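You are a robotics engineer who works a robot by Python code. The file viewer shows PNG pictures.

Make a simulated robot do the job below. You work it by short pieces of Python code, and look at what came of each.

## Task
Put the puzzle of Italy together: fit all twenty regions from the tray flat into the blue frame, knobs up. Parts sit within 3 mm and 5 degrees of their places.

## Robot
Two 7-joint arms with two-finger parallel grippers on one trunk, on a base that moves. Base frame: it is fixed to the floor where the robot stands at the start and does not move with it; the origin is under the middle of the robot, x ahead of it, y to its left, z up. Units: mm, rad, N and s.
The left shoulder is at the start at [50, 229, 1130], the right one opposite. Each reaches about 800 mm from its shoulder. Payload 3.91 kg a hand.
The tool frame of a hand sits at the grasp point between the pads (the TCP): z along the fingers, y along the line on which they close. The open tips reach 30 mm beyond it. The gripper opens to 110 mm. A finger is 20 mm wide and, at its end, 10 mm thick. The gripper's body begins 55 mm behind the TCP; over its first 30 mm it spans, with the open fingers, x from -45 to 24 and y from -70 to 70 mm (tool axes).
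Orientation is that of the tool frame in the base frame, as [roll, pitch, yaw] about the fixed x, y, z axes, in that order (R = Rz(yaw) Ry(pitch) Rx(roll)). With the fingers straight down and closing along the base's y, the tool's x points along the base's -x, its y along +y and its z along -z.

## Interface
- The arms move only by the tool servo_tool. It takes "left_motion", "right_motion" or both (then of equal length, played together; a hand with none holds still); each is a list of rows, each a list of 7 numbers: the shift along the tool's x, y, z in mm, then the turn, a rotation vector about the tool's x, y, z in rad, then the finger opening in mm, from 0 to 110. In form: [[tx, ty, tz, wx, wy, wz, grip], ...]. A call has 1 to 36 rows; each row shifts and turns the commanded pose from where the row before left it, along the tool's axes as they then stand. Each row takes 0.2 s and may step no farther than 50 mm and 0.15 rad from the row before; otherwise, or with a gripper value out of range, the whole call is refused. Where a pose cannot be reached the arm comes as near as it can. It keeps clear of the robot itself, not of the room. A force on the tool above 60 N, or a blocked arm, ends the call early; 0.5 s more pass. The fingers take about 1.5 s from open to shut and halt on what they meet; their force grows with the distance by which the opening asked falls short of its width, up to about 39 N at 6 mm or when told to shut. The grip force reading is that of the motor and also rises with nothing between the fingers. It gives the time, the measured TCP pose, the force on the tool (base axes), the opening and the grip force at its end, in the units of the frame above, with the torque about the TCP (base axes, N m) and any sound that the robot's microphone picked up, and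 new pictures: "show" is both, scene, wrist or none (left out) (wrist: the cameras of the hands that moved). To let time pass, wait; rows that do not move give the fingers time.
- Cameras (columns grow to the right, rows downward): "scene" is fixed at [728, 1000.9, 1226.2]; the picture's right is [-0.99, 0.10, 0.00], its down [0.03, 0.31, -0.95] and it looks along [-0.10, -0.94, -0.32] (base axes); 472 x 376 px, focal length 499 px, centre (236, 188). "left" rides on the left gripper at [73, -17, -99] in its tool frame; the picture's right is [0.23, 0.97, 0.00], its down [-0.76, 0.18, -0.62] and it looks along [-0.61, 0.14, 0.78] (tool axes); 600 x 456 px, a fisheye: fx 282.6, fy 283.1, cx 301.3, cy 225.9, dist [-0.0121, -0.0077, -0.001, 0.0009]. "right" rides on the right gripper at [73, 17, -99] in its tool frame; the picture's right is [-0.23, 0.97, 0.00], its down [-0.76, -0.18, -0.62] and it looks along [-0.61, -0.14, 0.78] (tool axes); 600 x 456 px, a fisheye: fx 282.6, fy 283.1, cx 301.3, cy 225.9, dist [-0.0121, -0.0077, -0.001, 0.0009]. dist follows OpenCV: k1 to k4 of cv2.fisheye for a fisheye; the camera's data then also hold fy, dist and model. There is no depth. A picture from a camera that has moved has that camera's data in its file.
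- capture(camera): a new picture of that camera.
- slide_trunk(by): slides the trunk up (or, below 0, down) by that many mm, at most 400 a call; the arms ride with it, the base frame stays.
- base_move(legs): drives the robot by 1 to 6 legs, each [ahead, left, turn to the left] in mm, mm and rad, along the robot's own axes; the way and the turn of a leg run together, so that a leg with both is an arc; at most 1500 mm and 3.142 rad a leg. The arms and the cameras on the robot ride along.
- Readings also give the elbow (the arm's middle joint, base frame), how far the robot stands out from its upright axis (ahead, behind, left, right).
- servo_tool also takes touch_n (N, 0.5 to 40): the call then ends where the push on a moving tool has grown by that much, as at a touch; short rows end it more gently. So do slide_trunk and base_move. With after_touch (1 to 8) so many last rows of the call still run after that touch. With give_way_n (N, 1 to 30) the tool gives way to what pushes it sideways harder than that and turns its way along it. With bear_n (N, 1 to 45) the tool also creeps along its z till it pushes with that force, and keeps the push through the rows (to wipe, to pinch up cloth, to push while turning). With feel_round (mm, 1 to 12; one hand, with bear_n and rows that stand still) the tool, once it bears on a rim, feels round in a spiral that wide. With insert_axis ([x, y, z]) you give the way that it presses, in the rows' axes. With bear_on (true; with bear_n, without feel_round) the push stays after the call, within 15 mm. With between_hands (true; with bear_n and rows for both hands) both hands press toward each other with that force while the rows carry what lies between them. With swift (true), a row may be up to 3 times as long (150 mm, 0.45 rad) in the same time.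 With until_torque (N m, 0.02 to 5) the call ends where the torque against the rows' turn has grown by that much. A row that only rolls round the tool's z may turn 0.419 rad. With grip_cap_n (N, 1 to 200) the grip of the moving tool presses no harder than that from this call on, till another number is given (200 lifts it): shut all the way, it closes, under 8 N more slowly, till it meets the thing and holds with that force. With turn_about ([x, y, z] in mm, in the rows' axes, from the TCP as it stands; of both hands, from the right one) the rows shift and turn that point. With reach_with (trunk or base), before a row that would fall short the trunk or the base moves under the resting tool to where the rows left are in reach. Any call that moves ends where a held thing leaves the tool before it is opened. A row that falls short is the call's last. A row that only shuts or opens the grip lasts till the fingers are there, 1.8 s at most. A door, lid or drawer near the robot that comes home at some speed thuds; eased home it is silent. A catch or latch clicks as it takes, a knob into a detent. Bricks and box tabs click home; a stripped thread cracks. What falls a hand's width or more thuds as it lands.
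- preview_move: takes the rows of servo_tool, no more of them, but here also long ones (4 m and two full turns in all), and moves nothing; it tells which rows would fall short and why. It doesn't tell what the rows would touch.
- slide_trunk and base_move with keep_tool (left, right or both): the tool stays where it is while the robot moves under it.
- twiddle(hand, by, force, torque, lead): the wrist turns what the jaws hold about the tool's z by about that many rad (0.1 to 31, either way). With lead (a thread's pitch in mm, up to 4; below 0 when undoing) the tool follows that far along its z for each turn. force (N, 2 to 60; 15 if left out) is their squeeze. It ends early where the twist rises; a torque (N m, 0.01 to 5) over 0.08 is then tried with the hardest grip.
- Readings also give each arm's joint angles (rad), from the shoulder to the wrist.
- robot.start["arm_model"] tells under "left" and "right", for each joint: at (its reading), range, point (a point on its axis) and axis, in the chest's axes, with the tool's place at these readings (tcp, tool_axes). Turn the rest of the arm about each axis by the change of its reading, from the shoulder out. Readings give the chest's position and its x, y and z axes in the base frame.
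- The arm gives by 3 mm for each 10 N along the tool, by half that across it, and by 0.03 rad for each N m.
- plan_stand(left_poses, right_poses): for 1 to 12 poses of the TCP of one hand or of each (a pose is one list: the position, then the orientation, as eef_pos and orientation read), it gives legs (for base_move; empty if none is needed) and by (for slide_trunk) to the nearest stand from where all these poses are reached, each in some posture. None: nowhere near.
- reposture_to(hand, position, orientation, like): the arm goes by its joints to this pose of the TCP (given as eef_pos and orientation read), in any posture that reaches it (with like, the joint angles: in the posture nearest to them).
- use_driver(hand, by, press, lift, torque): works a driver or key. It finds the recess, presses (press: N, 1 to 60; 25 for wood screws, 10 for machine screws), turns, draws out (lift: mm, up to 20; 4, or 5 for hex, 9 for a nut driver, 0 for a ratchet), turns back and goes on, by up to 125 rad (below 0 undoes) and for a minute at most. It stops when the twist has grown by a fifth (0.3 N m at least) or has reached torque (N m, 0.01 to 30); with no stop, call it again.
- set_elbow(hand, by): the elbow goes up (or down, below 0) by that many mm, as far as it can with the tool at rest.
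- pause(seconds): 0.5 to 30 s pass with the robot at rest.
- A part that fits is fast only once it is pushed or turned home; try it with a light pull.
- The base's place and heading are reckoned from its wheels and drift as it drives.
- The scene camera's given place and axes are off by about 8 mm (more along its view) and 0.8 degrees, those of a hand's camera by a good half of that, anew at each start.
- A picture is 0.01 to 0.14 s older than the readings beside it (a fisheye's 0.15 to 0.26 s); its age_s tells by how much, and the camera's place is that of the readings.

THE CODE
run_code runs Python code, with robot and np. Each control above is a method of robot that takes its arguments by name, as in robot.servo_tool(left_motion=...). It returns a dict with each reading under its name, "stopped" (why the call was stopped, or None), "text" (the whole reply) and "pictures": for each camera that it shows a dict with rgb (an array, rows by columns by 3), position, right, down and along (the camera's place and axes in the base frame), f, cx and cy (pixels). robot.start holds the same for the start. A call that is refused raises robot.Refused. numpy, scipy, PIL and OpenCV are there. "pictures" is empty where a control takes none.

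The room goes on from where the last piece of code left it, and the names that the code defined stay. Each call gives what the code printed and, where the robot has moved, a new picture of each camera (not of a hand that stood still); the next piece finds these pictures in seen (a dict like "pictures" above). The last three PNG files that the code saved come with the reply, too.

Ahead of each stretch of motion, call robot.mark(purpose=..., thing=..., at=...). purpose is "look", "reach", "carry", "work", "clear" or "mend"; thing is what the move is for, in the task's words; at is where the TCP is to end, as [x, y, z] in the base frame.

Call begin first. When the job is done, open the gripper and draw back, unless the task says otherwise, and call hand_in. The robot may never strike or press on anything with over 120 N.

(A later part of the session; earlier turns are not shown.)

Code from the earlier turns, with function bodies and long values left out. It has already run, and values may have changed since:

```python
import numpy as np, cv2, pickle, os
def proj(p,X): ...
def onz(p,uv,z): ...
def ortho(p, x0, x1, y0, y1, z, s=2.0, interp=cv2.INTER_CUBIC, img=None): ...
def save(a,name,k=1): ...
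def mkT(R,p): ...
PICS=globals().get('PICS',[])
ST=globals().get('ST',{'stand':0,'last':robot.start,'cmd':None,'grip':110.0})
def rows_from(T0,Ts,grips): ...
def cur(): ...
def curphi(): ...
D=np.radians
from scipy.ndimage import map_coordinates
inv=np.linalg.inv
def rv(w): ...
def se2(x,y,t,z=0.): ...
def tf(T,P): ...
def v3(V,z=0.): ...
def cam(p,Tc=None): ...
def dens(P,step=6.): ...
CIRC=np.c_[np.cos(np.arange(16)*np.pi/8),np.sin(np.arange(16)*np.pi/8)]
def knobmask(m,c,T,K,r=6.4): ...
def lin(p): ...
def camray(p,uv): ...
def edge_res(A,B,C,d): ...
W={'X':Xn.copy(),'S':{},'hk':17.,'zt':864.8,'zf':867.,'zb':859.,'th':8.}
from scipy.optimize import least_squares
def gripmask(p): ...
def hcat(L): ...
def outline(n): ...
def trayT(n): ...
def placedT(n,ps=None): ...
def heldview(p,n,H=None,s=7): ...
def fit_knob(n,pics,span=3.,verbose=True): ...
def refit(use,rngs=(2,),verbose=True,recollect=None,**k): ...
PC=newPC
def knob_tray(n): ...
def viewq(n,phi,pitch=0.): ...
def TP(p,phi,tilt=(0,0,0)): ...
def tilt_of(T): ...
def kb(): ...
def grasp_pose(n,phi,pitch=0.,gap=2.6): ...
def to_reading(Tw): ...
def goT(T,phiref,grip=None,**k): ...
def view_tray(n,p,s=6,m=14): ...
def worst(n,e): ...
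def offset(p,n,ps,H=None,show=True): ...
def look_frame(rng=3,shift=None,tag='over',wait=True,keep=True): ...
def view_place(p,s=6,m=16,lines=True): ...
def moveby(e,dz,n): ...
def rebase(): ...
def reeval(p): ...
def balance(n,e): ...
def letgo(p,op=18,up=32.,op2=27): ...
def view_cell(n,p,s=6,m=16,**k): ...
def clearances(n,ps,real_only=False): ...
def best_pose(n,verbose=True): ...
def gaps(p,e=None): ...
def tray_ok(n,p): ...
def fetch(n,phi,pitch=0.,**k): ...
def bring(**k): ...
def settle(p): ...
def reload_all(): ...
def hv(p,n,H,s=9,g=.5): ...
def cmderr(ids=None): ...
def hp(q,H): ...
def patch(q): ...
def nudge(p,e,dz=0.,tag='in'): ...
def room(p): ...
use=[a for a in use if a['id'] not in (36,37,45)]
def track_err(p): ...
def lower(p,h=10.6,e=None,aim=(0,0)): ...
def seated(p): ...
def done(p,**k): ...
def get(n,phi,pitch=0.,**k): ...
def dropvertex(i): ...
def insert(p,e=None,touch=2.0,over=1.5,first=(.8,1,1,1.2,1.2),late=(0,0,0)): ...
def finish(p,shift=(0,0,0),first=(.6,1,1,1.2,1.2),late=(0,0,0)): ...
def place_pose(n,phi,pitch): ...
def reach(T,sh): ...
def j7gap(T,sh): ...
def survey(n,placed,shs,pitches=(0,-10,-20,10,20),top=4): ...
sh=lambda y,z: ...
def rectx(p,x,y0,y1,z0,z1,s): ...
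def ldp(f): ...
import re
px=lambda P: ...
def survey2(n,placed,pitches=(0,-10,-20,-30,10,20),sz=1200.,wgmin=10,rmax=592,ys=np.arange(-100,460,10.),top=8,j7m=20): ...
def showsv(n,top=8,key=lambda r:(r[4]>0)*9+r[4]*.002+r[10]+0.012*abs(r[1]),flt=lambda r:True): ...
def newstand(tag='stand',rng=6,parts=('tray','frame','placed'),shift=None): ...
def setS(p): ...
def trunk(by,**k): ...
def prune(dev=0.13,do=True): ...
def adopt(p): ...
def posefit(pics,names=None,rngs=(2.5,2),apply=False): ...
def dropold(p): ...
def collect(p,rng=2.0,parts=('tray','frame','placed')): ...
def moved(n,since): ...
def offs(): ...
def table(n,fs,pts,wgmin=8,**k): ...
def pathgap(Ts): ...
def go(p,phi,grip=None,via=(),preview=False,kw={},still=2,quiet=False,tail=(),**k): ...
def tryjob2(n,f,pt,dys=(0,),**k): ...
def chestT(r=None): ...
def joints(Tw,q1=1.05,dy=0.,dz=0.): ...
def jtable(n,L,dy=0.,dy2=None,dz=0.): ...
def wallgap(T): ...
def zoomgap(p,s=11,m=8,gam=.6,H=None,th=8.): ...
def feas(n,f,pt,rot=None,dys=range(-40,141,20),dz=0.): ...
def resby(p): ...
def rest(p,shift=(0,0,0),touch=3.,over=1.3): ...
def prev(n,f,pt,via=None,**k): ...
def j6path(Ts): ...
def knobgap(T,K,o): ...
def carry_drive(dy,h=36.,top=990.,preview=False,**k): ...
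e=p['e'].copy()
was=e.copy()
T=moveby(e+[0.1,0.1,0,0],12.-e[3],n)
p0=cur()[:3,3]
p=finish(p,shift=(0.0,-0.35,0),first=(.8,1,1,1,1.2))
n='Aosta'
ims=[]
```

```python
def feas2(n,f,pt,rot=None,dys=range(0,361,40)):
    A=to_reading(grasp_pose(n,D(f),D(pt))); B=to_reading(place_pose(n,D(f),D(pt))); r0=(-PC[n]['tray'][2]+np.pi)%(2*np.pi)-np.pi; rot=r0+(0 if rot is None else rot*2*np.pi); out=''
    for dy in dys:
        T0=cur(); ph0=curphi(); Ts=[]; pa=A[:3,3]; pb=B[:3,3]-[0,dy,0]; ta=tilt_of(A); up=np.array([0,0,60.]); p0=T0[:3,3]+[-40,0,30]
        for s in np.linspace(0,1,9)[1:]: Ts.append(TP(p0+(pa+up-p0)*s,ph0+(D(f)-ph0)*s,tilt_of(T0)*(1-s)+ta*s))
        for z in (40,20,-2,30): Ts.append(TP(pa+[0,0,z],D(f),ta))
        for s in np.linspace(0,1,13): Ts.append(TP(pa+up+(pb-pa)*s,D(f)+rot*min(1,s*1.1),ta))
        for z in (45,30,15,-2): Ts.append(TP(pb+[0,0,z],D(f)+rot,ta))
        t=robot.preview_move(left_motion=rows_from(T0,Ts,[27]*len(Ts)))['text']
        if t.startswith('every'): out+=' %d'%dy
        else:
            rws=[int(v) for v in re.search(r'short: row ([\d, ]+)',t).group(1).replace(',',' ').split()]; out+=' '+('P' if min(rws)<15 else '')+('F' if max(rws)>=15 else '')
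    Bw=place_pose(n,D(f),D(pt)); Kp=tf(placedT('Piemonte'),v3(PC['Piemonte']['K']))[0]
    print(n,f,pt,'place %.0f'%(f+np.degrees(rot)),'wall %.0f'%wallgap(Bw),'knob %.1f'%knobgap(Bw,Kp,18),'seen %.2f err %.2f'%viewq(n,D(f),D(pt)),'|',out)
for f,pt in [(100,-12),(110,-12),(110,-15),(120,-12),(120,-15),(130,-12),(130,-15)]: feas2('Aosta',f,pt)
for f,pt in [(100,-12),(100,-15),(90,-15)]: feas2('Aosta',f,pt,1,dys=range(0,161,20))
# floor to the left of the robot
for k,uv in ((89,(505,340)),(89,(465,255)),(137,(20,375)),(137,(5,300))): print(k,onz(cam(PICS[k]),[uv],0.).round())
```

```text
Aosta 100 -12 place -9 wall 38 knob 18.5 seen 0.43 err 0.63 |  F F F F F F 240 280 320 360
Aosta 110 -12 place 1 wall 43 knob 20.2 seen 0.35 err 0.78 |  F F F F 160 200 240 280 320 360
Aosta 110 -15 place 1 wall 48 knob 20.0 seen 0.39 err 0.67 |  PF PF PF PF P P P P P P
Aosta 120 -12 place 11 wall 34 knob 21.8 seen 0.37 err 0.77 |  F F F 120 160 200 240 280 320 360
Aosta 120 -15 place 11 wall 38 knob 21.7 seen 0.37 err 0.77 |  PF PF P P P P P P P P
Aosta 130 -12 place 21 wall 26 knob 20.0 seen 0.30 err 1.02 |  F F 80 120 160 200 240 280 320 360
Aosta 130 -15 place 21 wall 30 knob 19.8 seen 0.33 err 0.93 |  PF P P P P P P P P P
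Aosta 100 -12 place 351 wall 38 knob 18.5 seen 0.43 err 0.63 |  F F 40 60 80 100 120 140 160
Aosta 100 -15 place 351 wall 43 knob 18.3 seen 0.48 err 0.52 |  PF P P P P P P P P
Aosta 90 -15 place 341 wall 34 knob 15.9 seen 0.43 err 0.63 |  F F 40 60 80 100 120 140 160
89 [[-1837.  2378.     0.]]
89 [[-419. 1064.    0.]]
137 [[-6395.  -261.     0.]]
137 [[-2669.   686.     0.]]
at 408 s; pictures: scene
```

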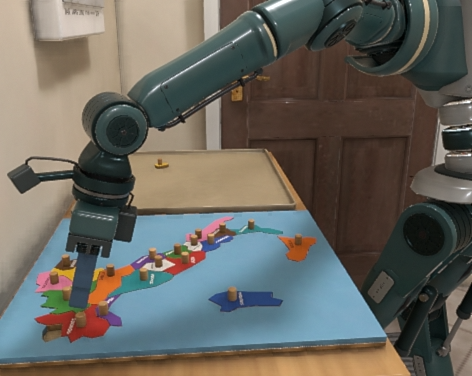

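```python
ims=[]
for k in (129,143,85,13):
    a=np.clip(255*(ortho(cam(PICS[k]),-400,900,0,1200,0.,.4)/255.)**.8,0,255).astype(np.uint8).copy()
    c=np.array([151,307]); R=rv([0,0,-1.052])[:2,:2]; B=c+np.array([(300,290),(300,-290),(-300,-290),(-300,290)])@R.T
    cv2.polylines(a,[np.round(np.c_[(1200-B[:,1])*.4,(900-B[:,0])*.4]).astype(np.int32)],True,(255,0,0),2); ims.append(a)
save(hcat(ims),'a.png'); save(hcat([PICS[0]['rgb'],PICS[13]['rgb'],PICS[18]['rgb']]),'b.png')
```

```text
at 408 s; pictures: a.png, b.png
```

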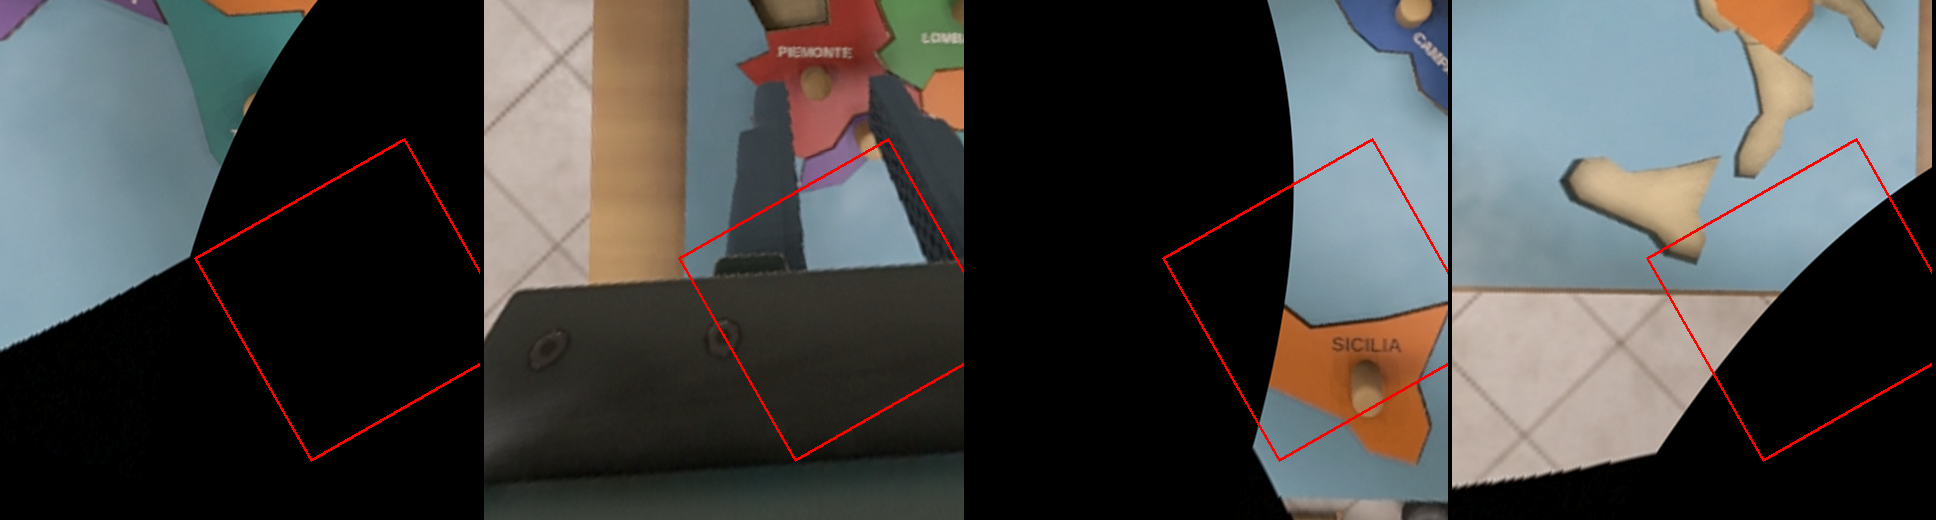

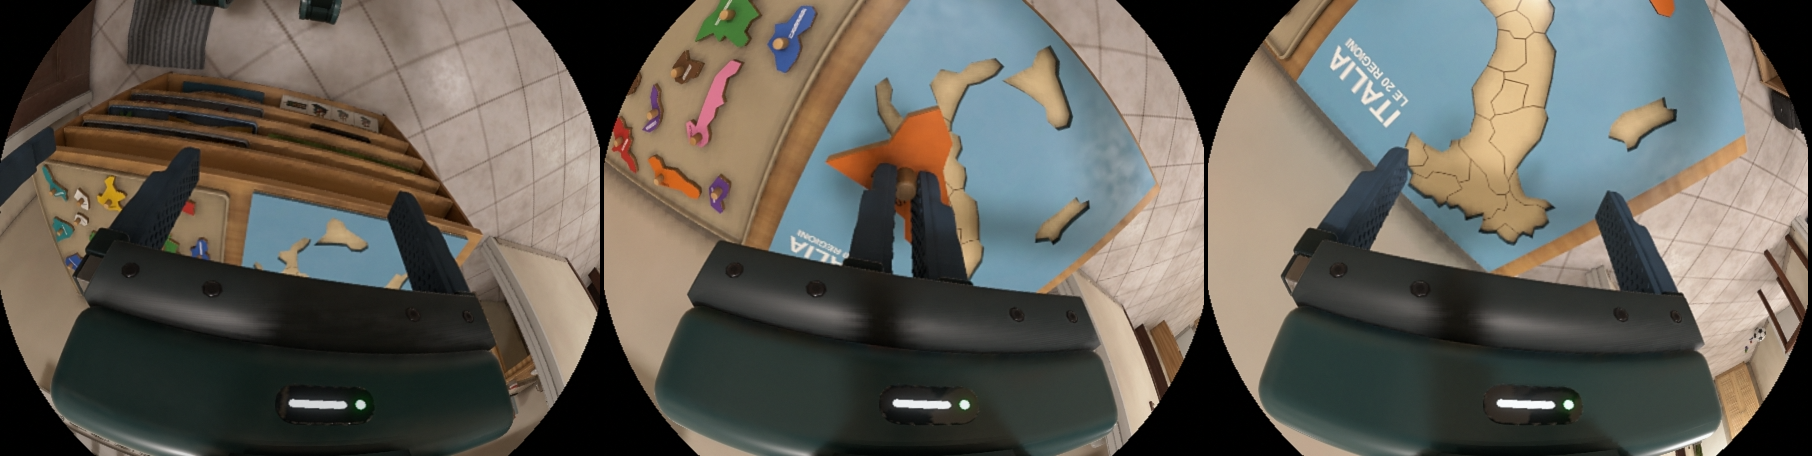

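```python
ims=[]
for k in (0,14,99,2):
    q_=PICS[k]; c_=cam(q_) if 'Tc' in q_ and k not in (0,2) else q_
    a=np.clip(255*(ortho(c_,-600,700,-300,900,0.,.4)/255.)**.8,0,255).astype(np.uint8).copy()
    for y in (17,307):
        B=np.array([151,y])+330*np.c_[np.cos(np.arange(0,6.28,.2)),np.sin(np.arange(0,6.28,.2))]
        cv2.polylines(a,[np.round(np.c_[(900-B[:,1])*.4,(700-B[:,0])*.4]).astype(np.int32)],True,(255,0,0),1)
    ims.append(a)
save(hcat(ims),'a.png'); save(hcat([PICS[k]['rgb'] for k in (14,15,42)]),'b.png'); print(ST['last']['stands out'],robot.start['stands out'])
```

```text
[386.0, 295.0, 894.0, 457.0] [386.0, 295.0, 478.0, 458.0]
at 408 s; pictures: a.png, b.png
```

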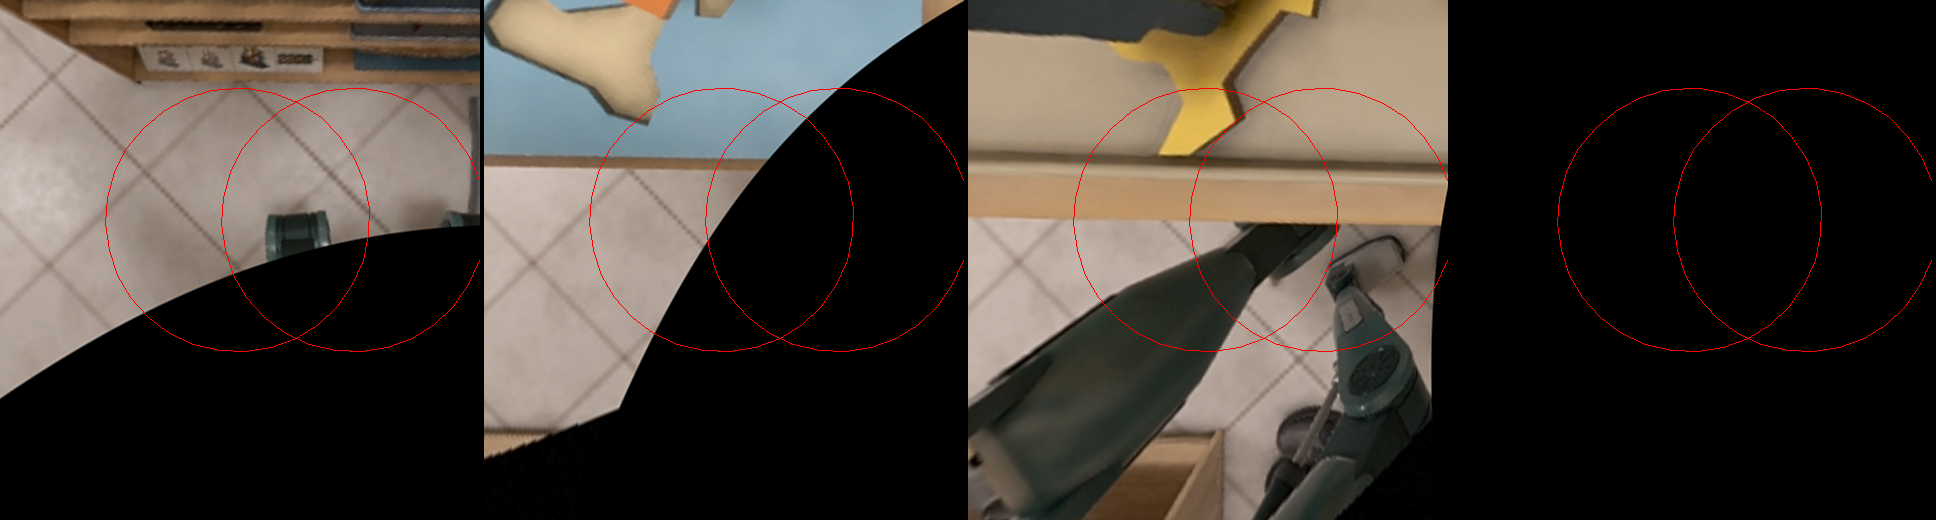

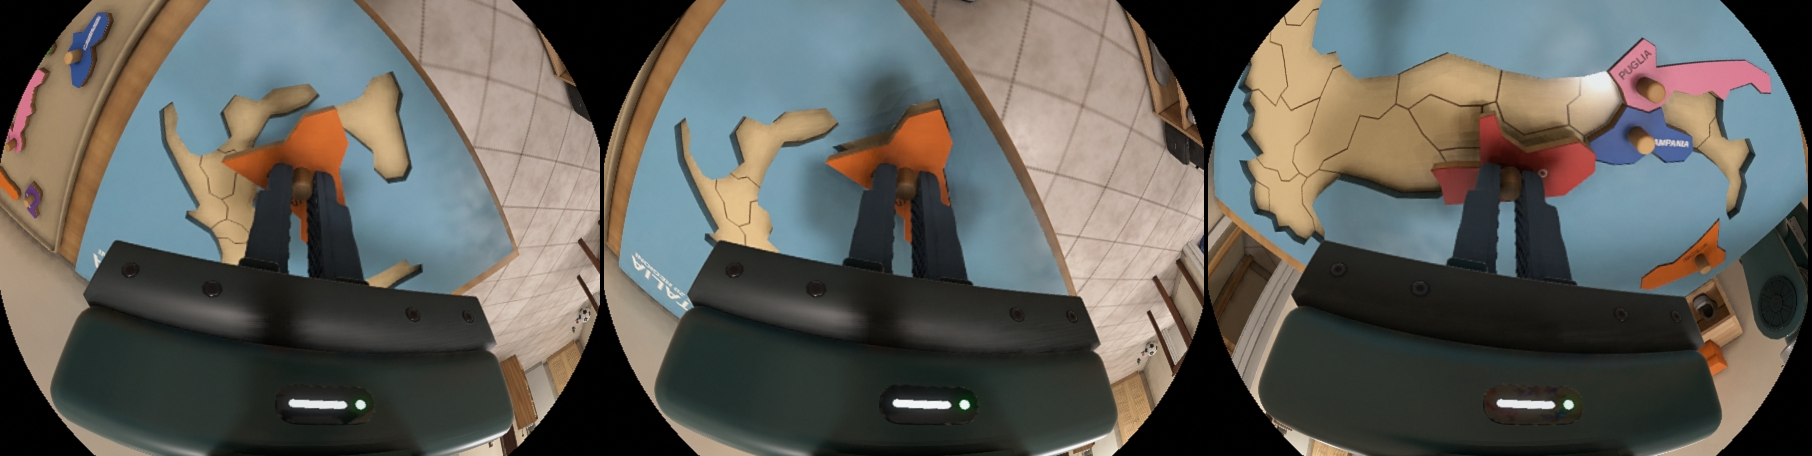

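```python
p0=cur()[:3,3]; via=[[p0[0]-15,p0[1]-5,975],[810,300,975],[795,-270,965]]
q=get(n,100,-11.5,via=via,turn=(0.15,0.85))
if q is not None:
    prune()
    for dy in (240,270,300): carry_drive(dy,preview=True)
```

```text
every row is in reach wall (49.0, 0) 23
t 413.0 p [ 795.4 -280.7  929.5] phi 100.19 zax [-38. 195.] F [-0.3, -0.4, -0.5] M [0.0, 0.02, 0.0] open 27.5 0.1 q [1.246, 0.527, -1.037, 0.553, -2.096, 1.705, -0.38] elb [629.2, -73.5, 1140.2] stop None
  err [-0.03 -1.72  1.23] [-0.07  0.14  0.12] rows 23
144 Aos over         n=  20 mad 0.16 out  0% tool-read [-0.62  1.88 -0.88] [ 0.   -0.04  0.06]
Aosta knob moved [ 0.56 -0.18] pics [144]
tray pose moved [ 0.59 -1.98] -0.71 knob [ 0.58 -1.28] pts 18
to go [  0.73   0.05 -29.71] [ 0.13 -0.12 -0.15]
tray fit 18 good 1.00
t 415.4 p [ 797.4 -279.1  898.4] phi 99.79 zax [-36. 195.] F [-0.5, 0.1, -0.1] M [-0.01, 0.01, 0.0] open 27.5 0.1 q [1.227, 0.48, -1.049, 0.447, -2.1, 1.627, -0.431] elb [622.5, -84.0, 1130.7] stop None
  err [ 1.25 -0.17 -0.16] [-0.2   0.26 -0.13] rows 8
t 416.6 p [ 797.4 -279.1  898.5] phi 99.79 zax [-36. 193.] F [-0.5, 0.4, -0.7] M [0.01, 0.01, -0.03] open 10.2 38.8 q [1.227, 0.48, -1.049, 0.447, -2.1, 1.627, -0.431] elb [622.5, -84.0, 1130.7] stop None
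145 Aos grip         n=   0 mad 0.00 out  0% tool-read [0. 0. 0.] [ 0.  0. -0.]
held n=16 mad 0.15 d [-0.58 -1.73 -0.  ] [-0.01 -0.01  0.15] sd [0.2  0.1  0.25] [0.17 0.17 0.55]
knob in tool [ 2.93 -0.37  2.24]
145 Aos grip         n=   0 mad 0.00 out  0% tool-read [ 0.  0. -0.] [-0.  0.  0.]
X [ 1.85  0.32 -3.71] [-0.   -0.35 -0.09] {'zt': 864.11, 'zf': 865.93, 'zb': 858.14, 'th': 8.9, 'dp': 0.62, 'dw': 0.25}
held n=16 mad 0.16 d [-2.06 -1.65 -0.  ] [-0.01 -0.   -0.46] sd [0.13 0.1  0.12] [0.11 0.11 0.54]
every row is in reach wall (31.4, 18) 19 clear of knobs (np.float64(13.0), 20, np.float64(10.7), np.float64(13.0)) wall after (36.0, 0)
every row is in reach wall (30.8, 18) 19 clear of knobs (np.float64(13.0), 21, np.float64(9.5), np.float64(13.0)) wall after (36.0, 0)
every row is in reach wall (30.2, 18) 19 clear of knobs (np.float64(13.0), 22, np.float64(10.6), np.float64(13.0)) wall after (36.0, 0)
at 417 s; pictures: scene, left, a.png
```

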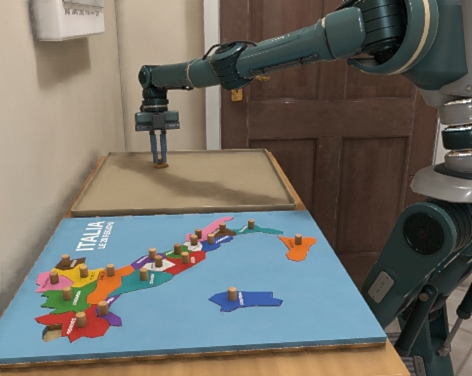

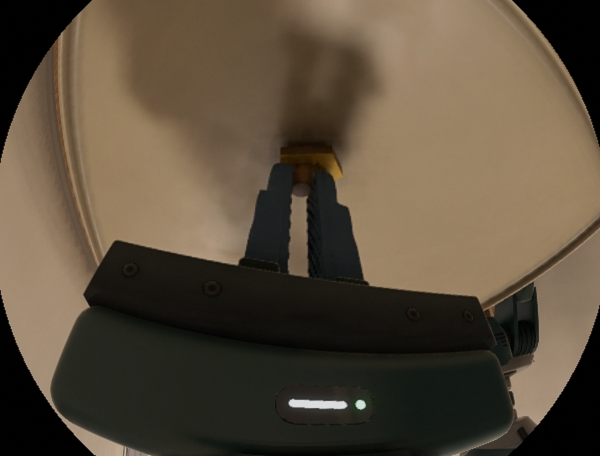

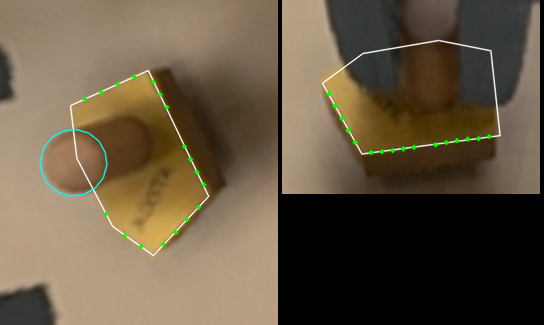

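```python
p=carry_drive(290.,h=42.)
if p is not None: save(hcat([heldview(p,n,H=p['H'],s=14),view_place(p,m=40,s=6)]),'b.png')
```

```text
every row is in reach wall (30.4, 18) 19 clear of knobs (np.float64(19.0), 21, np.float64(18.6), np.float64(19.0)) wall after (36.0, 0)
t 420.8 p [899.2 169.1 944.6] phi -8.91 zax [193. -24.] F [-0.1, 0.6, -0.5] M [-0.02, 0.0, 0.02] open 10.2 39.2 q [0.799, 1.855, -1.396, 1.349, -1.297, 0.888, -2.777] elb [612.5, 276.9, 1267.9] stop None
  err [ 1.12 -0.79  0.58] [0.24 0.11 0.  ] rows 19
t 423.0 p [895.6 457.6 944.4] phi -8.57 zax [193. -27.] F [-0.4, 0.2, -1.1] M [0.01, -0.03, -0.02] open 10.2 39.0 q [0.801, 1.855, -1.398, 1.347, -1.29, 0.887, -2.782] elb [611.6, 568.7, 1268.8] stop None
[152.1, 304.9, -1.044]
146 Aos stand        n= 470 mad 0.19 out  3% tool-read [-0.2  -0.42  0.53] [ 0.03 -0.05 -0.28]
S [-2.12  3.48] -0.37 deg shift at tool [ 0.9  -2.4   0.53]
held n=11 mad 0.61 d [0.1  1.01 0.  ] [ 0.01 -0.    0.26] sd [0.25 0.11 0.12] [0.11 0.11 1.05]
to add: dx 2.23 dy 0.35 dth -0.13 deg, height 41.75, worst edge 2.32
at 423 s; pictures: scene, right, left, b.png
```

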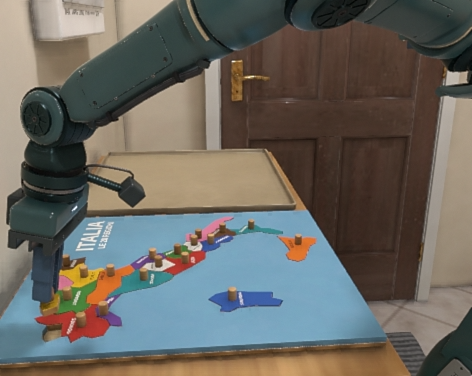

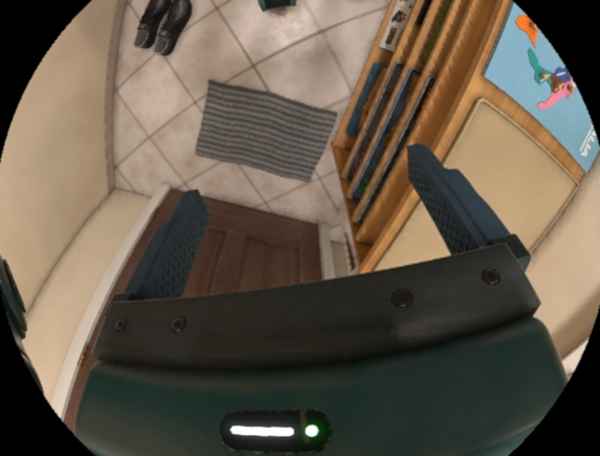

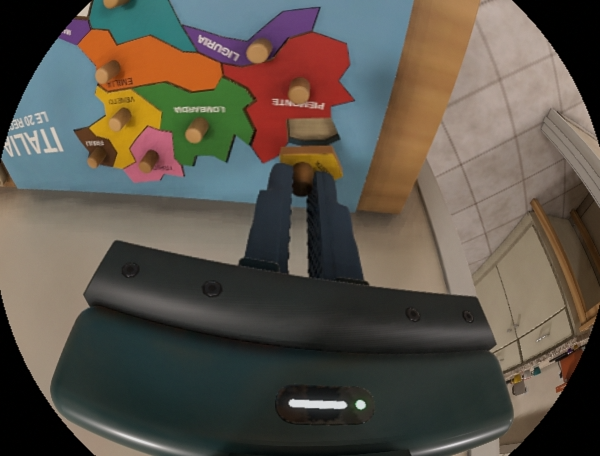

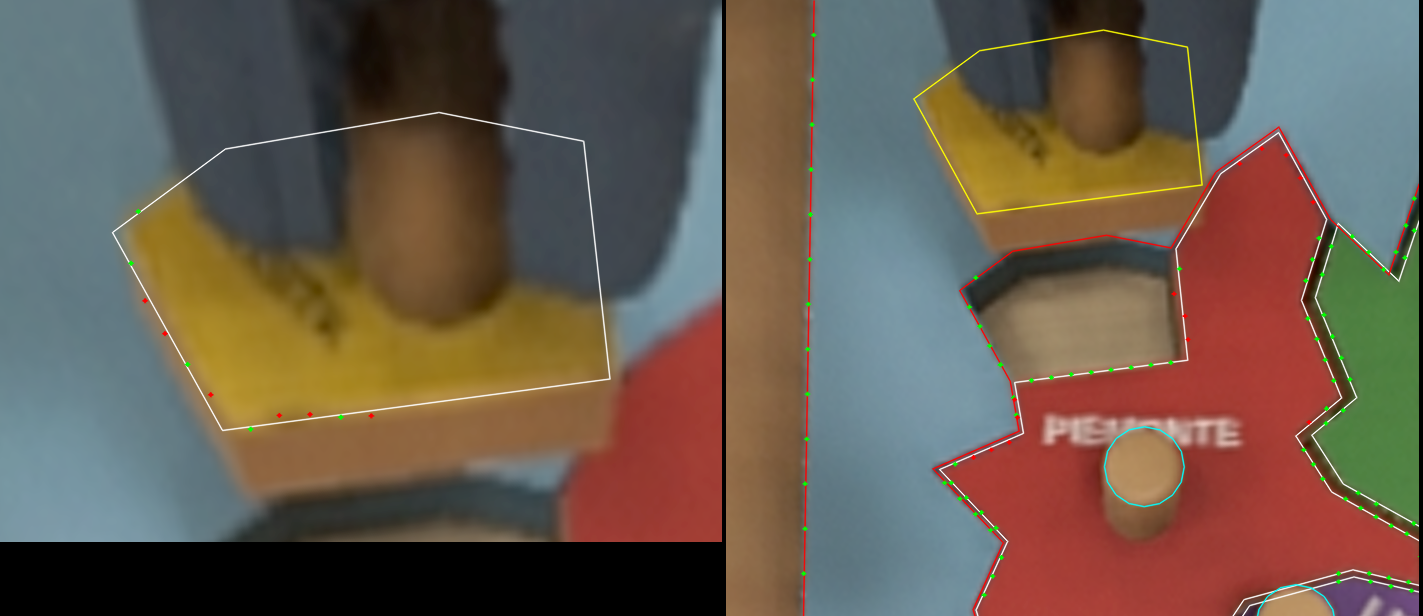

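```python
def held2(p,H,s=16,th=8.,chroma=False):
    V=outline(n); c=cam(p,inv(H)); x0,y0=V.min(0)-9; x1,y1=V.max(0)+6; a=ortho(c,x0,x1,y0,y1,0,s).astype(float)
    a=np.clip(255*(a/255.)**.7,0,255) if not chroma else np.clip((a/(a.sum(2,keepdims=True)+1)-.33)*700+128,0,255)
    a=a.astype(np.uint8).copy(); C=c['position']
    def px(P): P=C+(P-C)*((0-C[2])/(P[:,2]-C[2]))[:,None]; return np.round(np.c_[(y1-P[:,1])*s,(x1-P[:,0])*s]*8).astype(np.int32)
    for P,col in ((v3(V),(255,255,255)),(v3(V,-th),(0,255,0)),(v3(PC[n]['K']+6*CIRC),(0,255,255)),(v3(PC[n]['K']+6*CIRC,W['hk']),(0,255,255))): cv2.polylines(a,[px(P)],True,col,1,cv2.LINE_AA,3)
    return a
H=PC[n]['H']; save(np.vstack([hcat([held2(q_,H),held2(q_,H,chroma=True)]) for q_ in (PICS[145],p)]),'a.png')
```

```text
at 423 s; pictures: a.png
```

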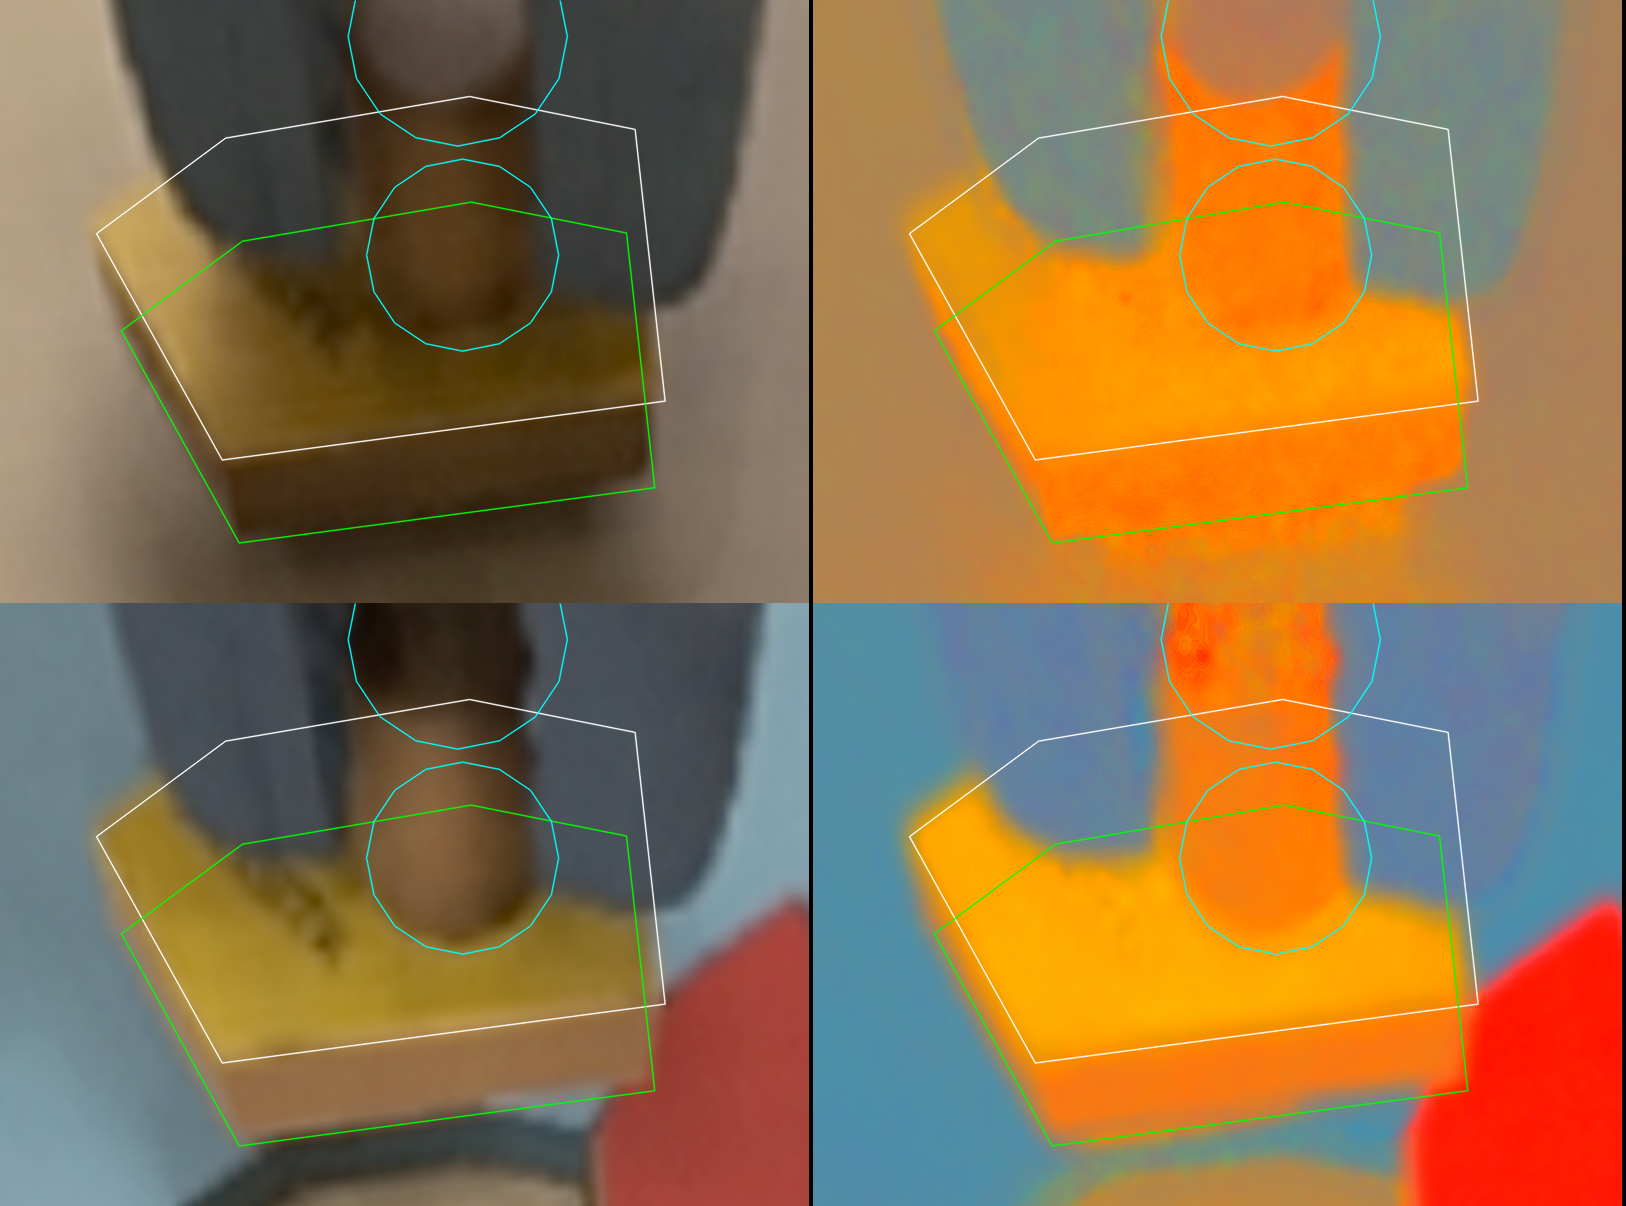

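```python
src='''
def fit_held3(p,n,H0,th=8.,zs=.3,verbose=True):
    d=PC[n]; V=outline(n); N=len(V); K=v3(d['K'])[0]; img=lin(p); m=gripmask(p); x=np.zeros(6)
    def Hx(x): return H0@mkT(np.eye(3),K+x[:3])@mkT(rv(x[3:]),[0,0,0])@mkT(np.eye(3),-K)
    m=cv2.erode(m,np.ones((5,5)))
    for it in range(4):
        H=Hx(x); c=cam(p,inv(H)); mm=m.copy(); knobmask(mm,c,np.eye(4),d['K']); ob=[]; C=c['position']
        for i in range(N):
            a,b=V[i],V[(i+1)%N]; L=np.linalg.norm(b-a); u=(b-a)/L; nn=np.array([u[1],-u[0]]); facing=(C[:2]-a)@nn>0
            for t in np.arange(1.8,L-1.5,1.5):
                pt=proj(c,v3(np.array([a+u*t,a+u*(t+1)]))); pb=proj(c,v3(np.array([a+u*t,a+u*(t+1)]),-th)); e=(pt[1]-pt[0])/np.linalg.norm(pt[1]-pt[0]); q=np.array([-e[1],e[0]]); w=abs((pb[0]-pt[0])@q) if facing else 0
                for z,P in (((0,pt),(-th,pb)) if w>4.5 else ((-th,pb),) if (facing and w>1) else ((0,pt),)):
                    s=np.arange(-3,3.01,.25); Q=P[0]+s[:,None]*q
                    if mm[np.round(Q[:,1]).astype(int),np.round(Q[:,0]).astype(int)].any(): continue
                    I=np.mean([np.stack([map_coordinates(img[...,k],(Q+e*o)[:,::-1].T,order=1) for k in range(3)],1) for o in(-1,0,1)],0); c0,c1=I[:3].mean(0),I[-3:].mean(0); dc=c1-c0
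                    if np.linalg.norm(dc)<.08: continue
                    g=(I-c0)@dc/(dc@dc); off=np.linalg.norm(I-c0-g[:,None]*dc,axis=1).max()/np.linalg.norm(dc); s0=3-np.trapezoid(np.clip(g,0,1),s)
                    if off<.45: ob.append((i,(i+1)%N,z,*(P[0]+s0*q)))
        ob=np.array(ob); dr=camray(p,ob[:,3:5]); ii=ob[:,0].astype(int); jj=ob[:,1].astype(int)
        def res(x): T=Hx(x); return edge_res(tf(T,np.c_[V[ii],ob[:,2]]),tf(T,np.c_[V[jj],ob[:,2]]),np.zeros(3),dr)[0]
        def f(x): r=res(x)/.35; return np.r_[np.sign(r)*np.sqrt(2*2.25*np.log1p(r*r/4.5)),x/np.array([3,3,zs,.003,.003,.1])]
        s=least_squares(f,x); x=s.x
    r=res(x); sd=np.sqrt(np.diag(inv(s.jac.T@s.jac)))
    if verbose: print('held3 n=%d mad %.2f'%(len(r),1.48*np.median(np.abs(r))),'d',x[:3].round(2),np.degrees(x[3:]).round(2),'sd',sd[:3].round(2),np.degrees(sd[5]).round(2),{(int(i),z):(int(((ii==i)&(ob[:,2]==z)).sum()),round(float(np.median(r[(ii==i)&(ob[:,2]==z)])),2)) for i,z in set(zip(ii,ob[:,2].tolist()))})
    return Hx(x)
'''
open('/workdir/runs/start0/sd.py','a').write(src); exec(src)
H0=PC[n]['H'].copy(); Ha=fit_held3(PICS[145],n,H0); Hb=fit_held3(p,n,H0)
save(np.vstack([hcat([held2(q_,H),held2(q_,H,chroma=True)]) for q_,H in ((PICS[145],Ha),(p,Hb))]),'a.png')
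```

```text
held3 n=19 mad 0.29 d [-0.09  0.32  0.01] [ 0.02 -0.06 -0.25] sd [0.32 0.1  0.28] 0.82 {(1, 0.0): (3, -0.13), (5, -8.0): (9, -0.06), (4, 0.0): (2, 0.93), (0, 0.0): (5, 0.26)}
held3 n=32 mad 0.31 d [ 0.26  0.02 -0.08] [-0.02 -0.1  -1.31] sd [0.21 0.08 0.26] 0.53 {(5, -8.0): (9, -0.04), (4, 0.0): (2, 0.42), (0, 0.0): (7, 0.63), (1, 0.0): (3, -0.11), (0, -8.0): (11, -0.07)}
at 423 s; pictures: a.png
```

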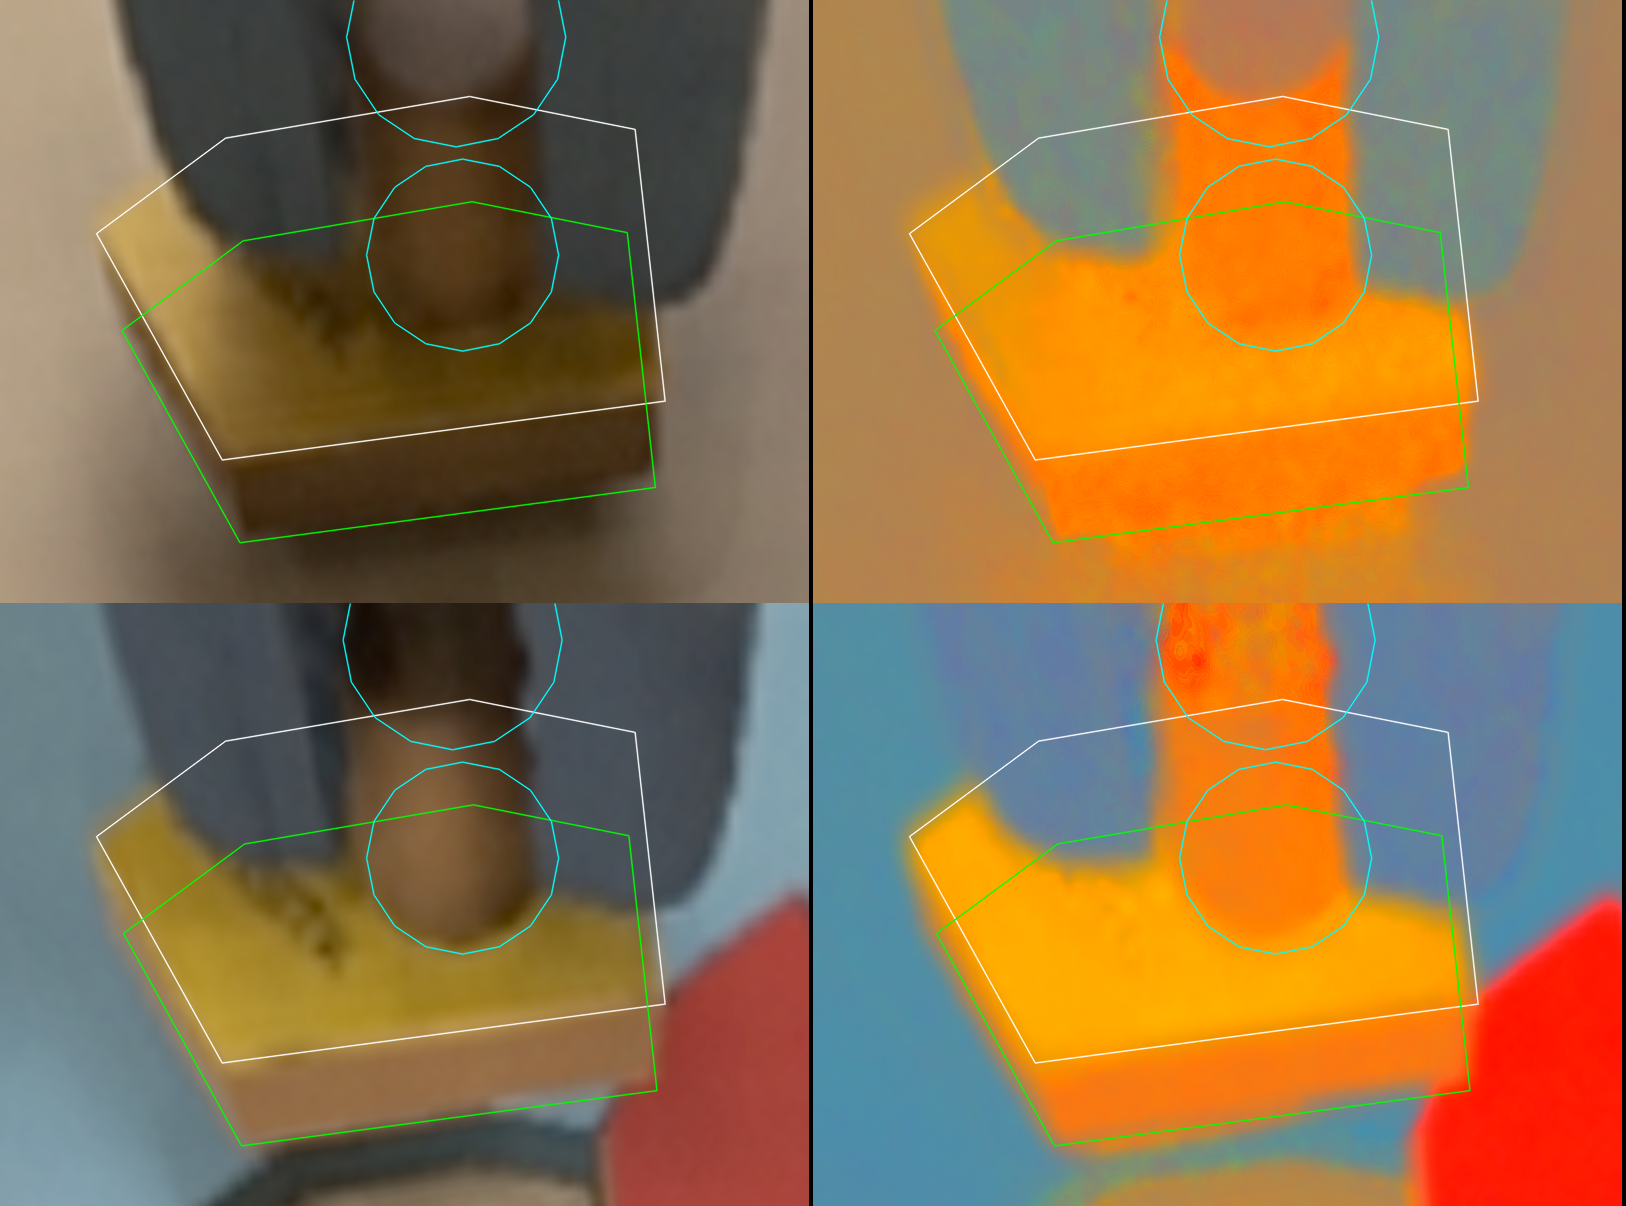

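```python
K3=v3(PC[n]['K'])[0]; adj=lambda H,x,y,t: H@mkT(np.eye(3),K3+[x,y,0])@se2(0,0,D(t))@mkT(np.eye(3),-K3)
Hm=adj(H0,0.55,0.45,0.8)
def held3(p,H,s=16):
    V=outline(n); c=cam(p,inv(H)); x0,y0=V.min(0)-9; x1,y1=V.max(0)+4; a=np.clip(ortho(c,x0,x1,y0,y1,0,s).astype(float)*1.25,0,255).astype(np.uint8).copy(); C=c['position']
    def px(P): P=C+(P-C)*((0-C[2])/(P[:,2]-C[2]))[:,None]; return np.round(np.c_[(y1-P[:,1])*s,(x1-P[:,0])*s]).astype(int)
    for z,col in ((0,(255,255,255)),(-8,(0,255,0))):
        for q in px(v3(dens(V,1.5),z)): cv2.circle(a,tuple(int(v) for v in q),1,col,-1)
    return a
save(hcat([held3(PICS[145],Hm),held3(p,Hm)]),'a.png')
print('knob in tool',(tf(W['X']@Hm,K3)[0]-kb()).round(2))
```

```text
knob in tool [2.46 0.17 2.34]
at 423 s; pictures: a.png
```

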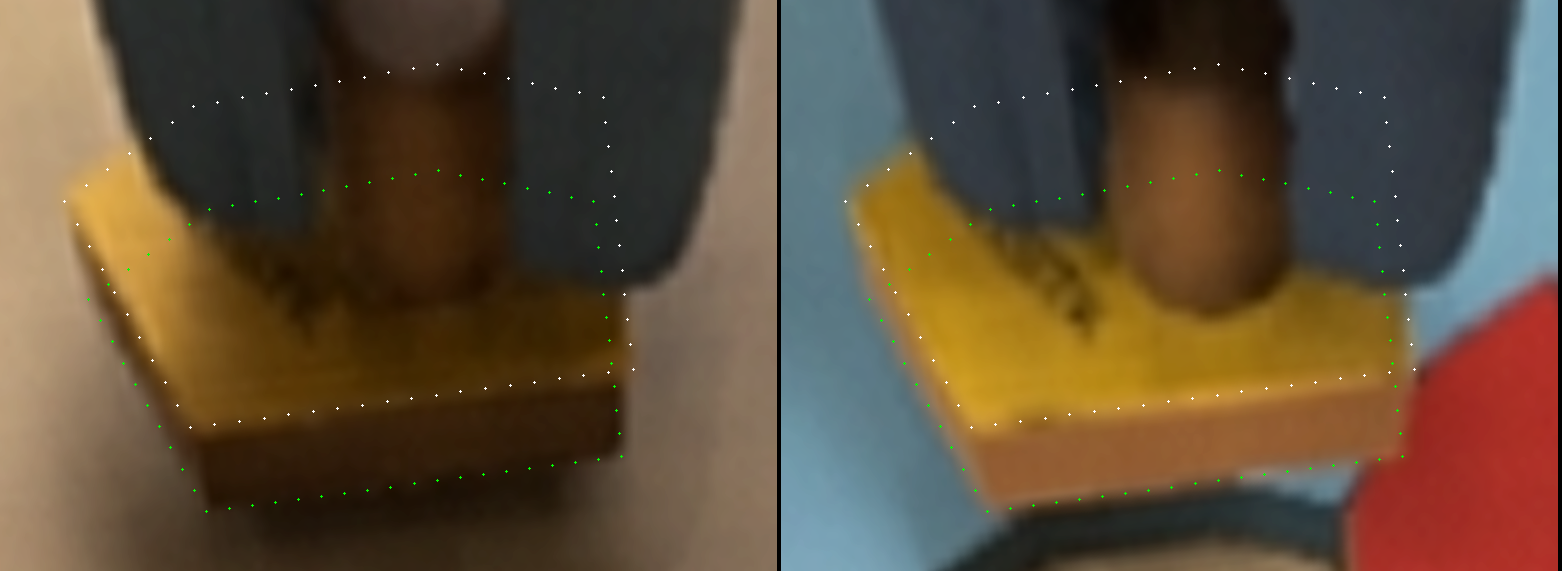

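```python
PC[n]['H']=adj(H0,0.45,0.4,0.8)
reeval_auto=reeval
def reeval(p,loose=False):
    J=ST['job']; e=offset(p,J['n'],J['ps']); p['H']=PC[J['n']]['H']; p['e']=e; p['e1']=e; p['e2']=e
refit(use,(2,),recollect=use[-1:],verbose=1,it=4); posefit([p],['Piemonte','Lombardia','Liguria']); ST['job']['ps']=best_pose(n); reeval(p)
e=p['e'].copy(); was=e.copy(); T=moveby(e,11.8-e[3],n); p0=cur()[:3,3]
goT(T,curphi(),0,via=[[T[0,3],T[1,3],p0[2]-8]],v=6.,still=1,quiet=True,tail=(2.5,1.5)); p=look_frame(tag='low'); print('got',(was-p['e']).round(2)); room(p); save(zoomgap(p,s=16,m=7),'a.png')
```

```text
146 Aos stand        n= 470 mad 0.18 out  4% tool-read [-0.    0.    0.53] [ 0.02 -0.03 -0.  ]
X [ 1.85  0.32 -3.71] [-0.   -0.35 -0.09] {'zt': 864.12, 'zf': 865.94, 'zb': 858.14, 'th': 8.9, 'dp': 0.62, 'dw': 0.25}
Piemonte   n= 70 moved [ 0.  -0.1] -0.13 deg (edge 0.21) | off home [-0.4   0.03] -0.31 deg
Lombardia  n= 63 moved [-0.03  0.16] 0.03 deg (edge 0.17) | off home [-0.29 -0.75] -0.10 deg
Liguria    n= 49 moved [ 0.05 -0.06] -0.04 deg (edge 0.06) | off home [-0.39  0.05] -0.17 deg
aim [-0.37 -0.2 ] -0.51 deg {'wall': np.float64(0.89), 'Piemonte': np.float64(0.93)}
to add: dx 1.73 dy 0.49 dth -0.76 deg, height 41.74 (41.7..41.8), worst edge 2.10
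147 Aos low          n= 482 mad 0.17 out  3% tool-read [0.52 0.24 0.96] [-0.04 -0.06 -0.04]
to add: dx -0.29 dy 0.69 dth -0.24 deg, height 11.74 (11.7..11.8), worst edge 0.74
got [ 2.02 -0.2  -0.01 30.  ]
room {'wall': 0.73, 'Piemonte': 0.26}
at 427 s; pictures: scene, left, a.png
```

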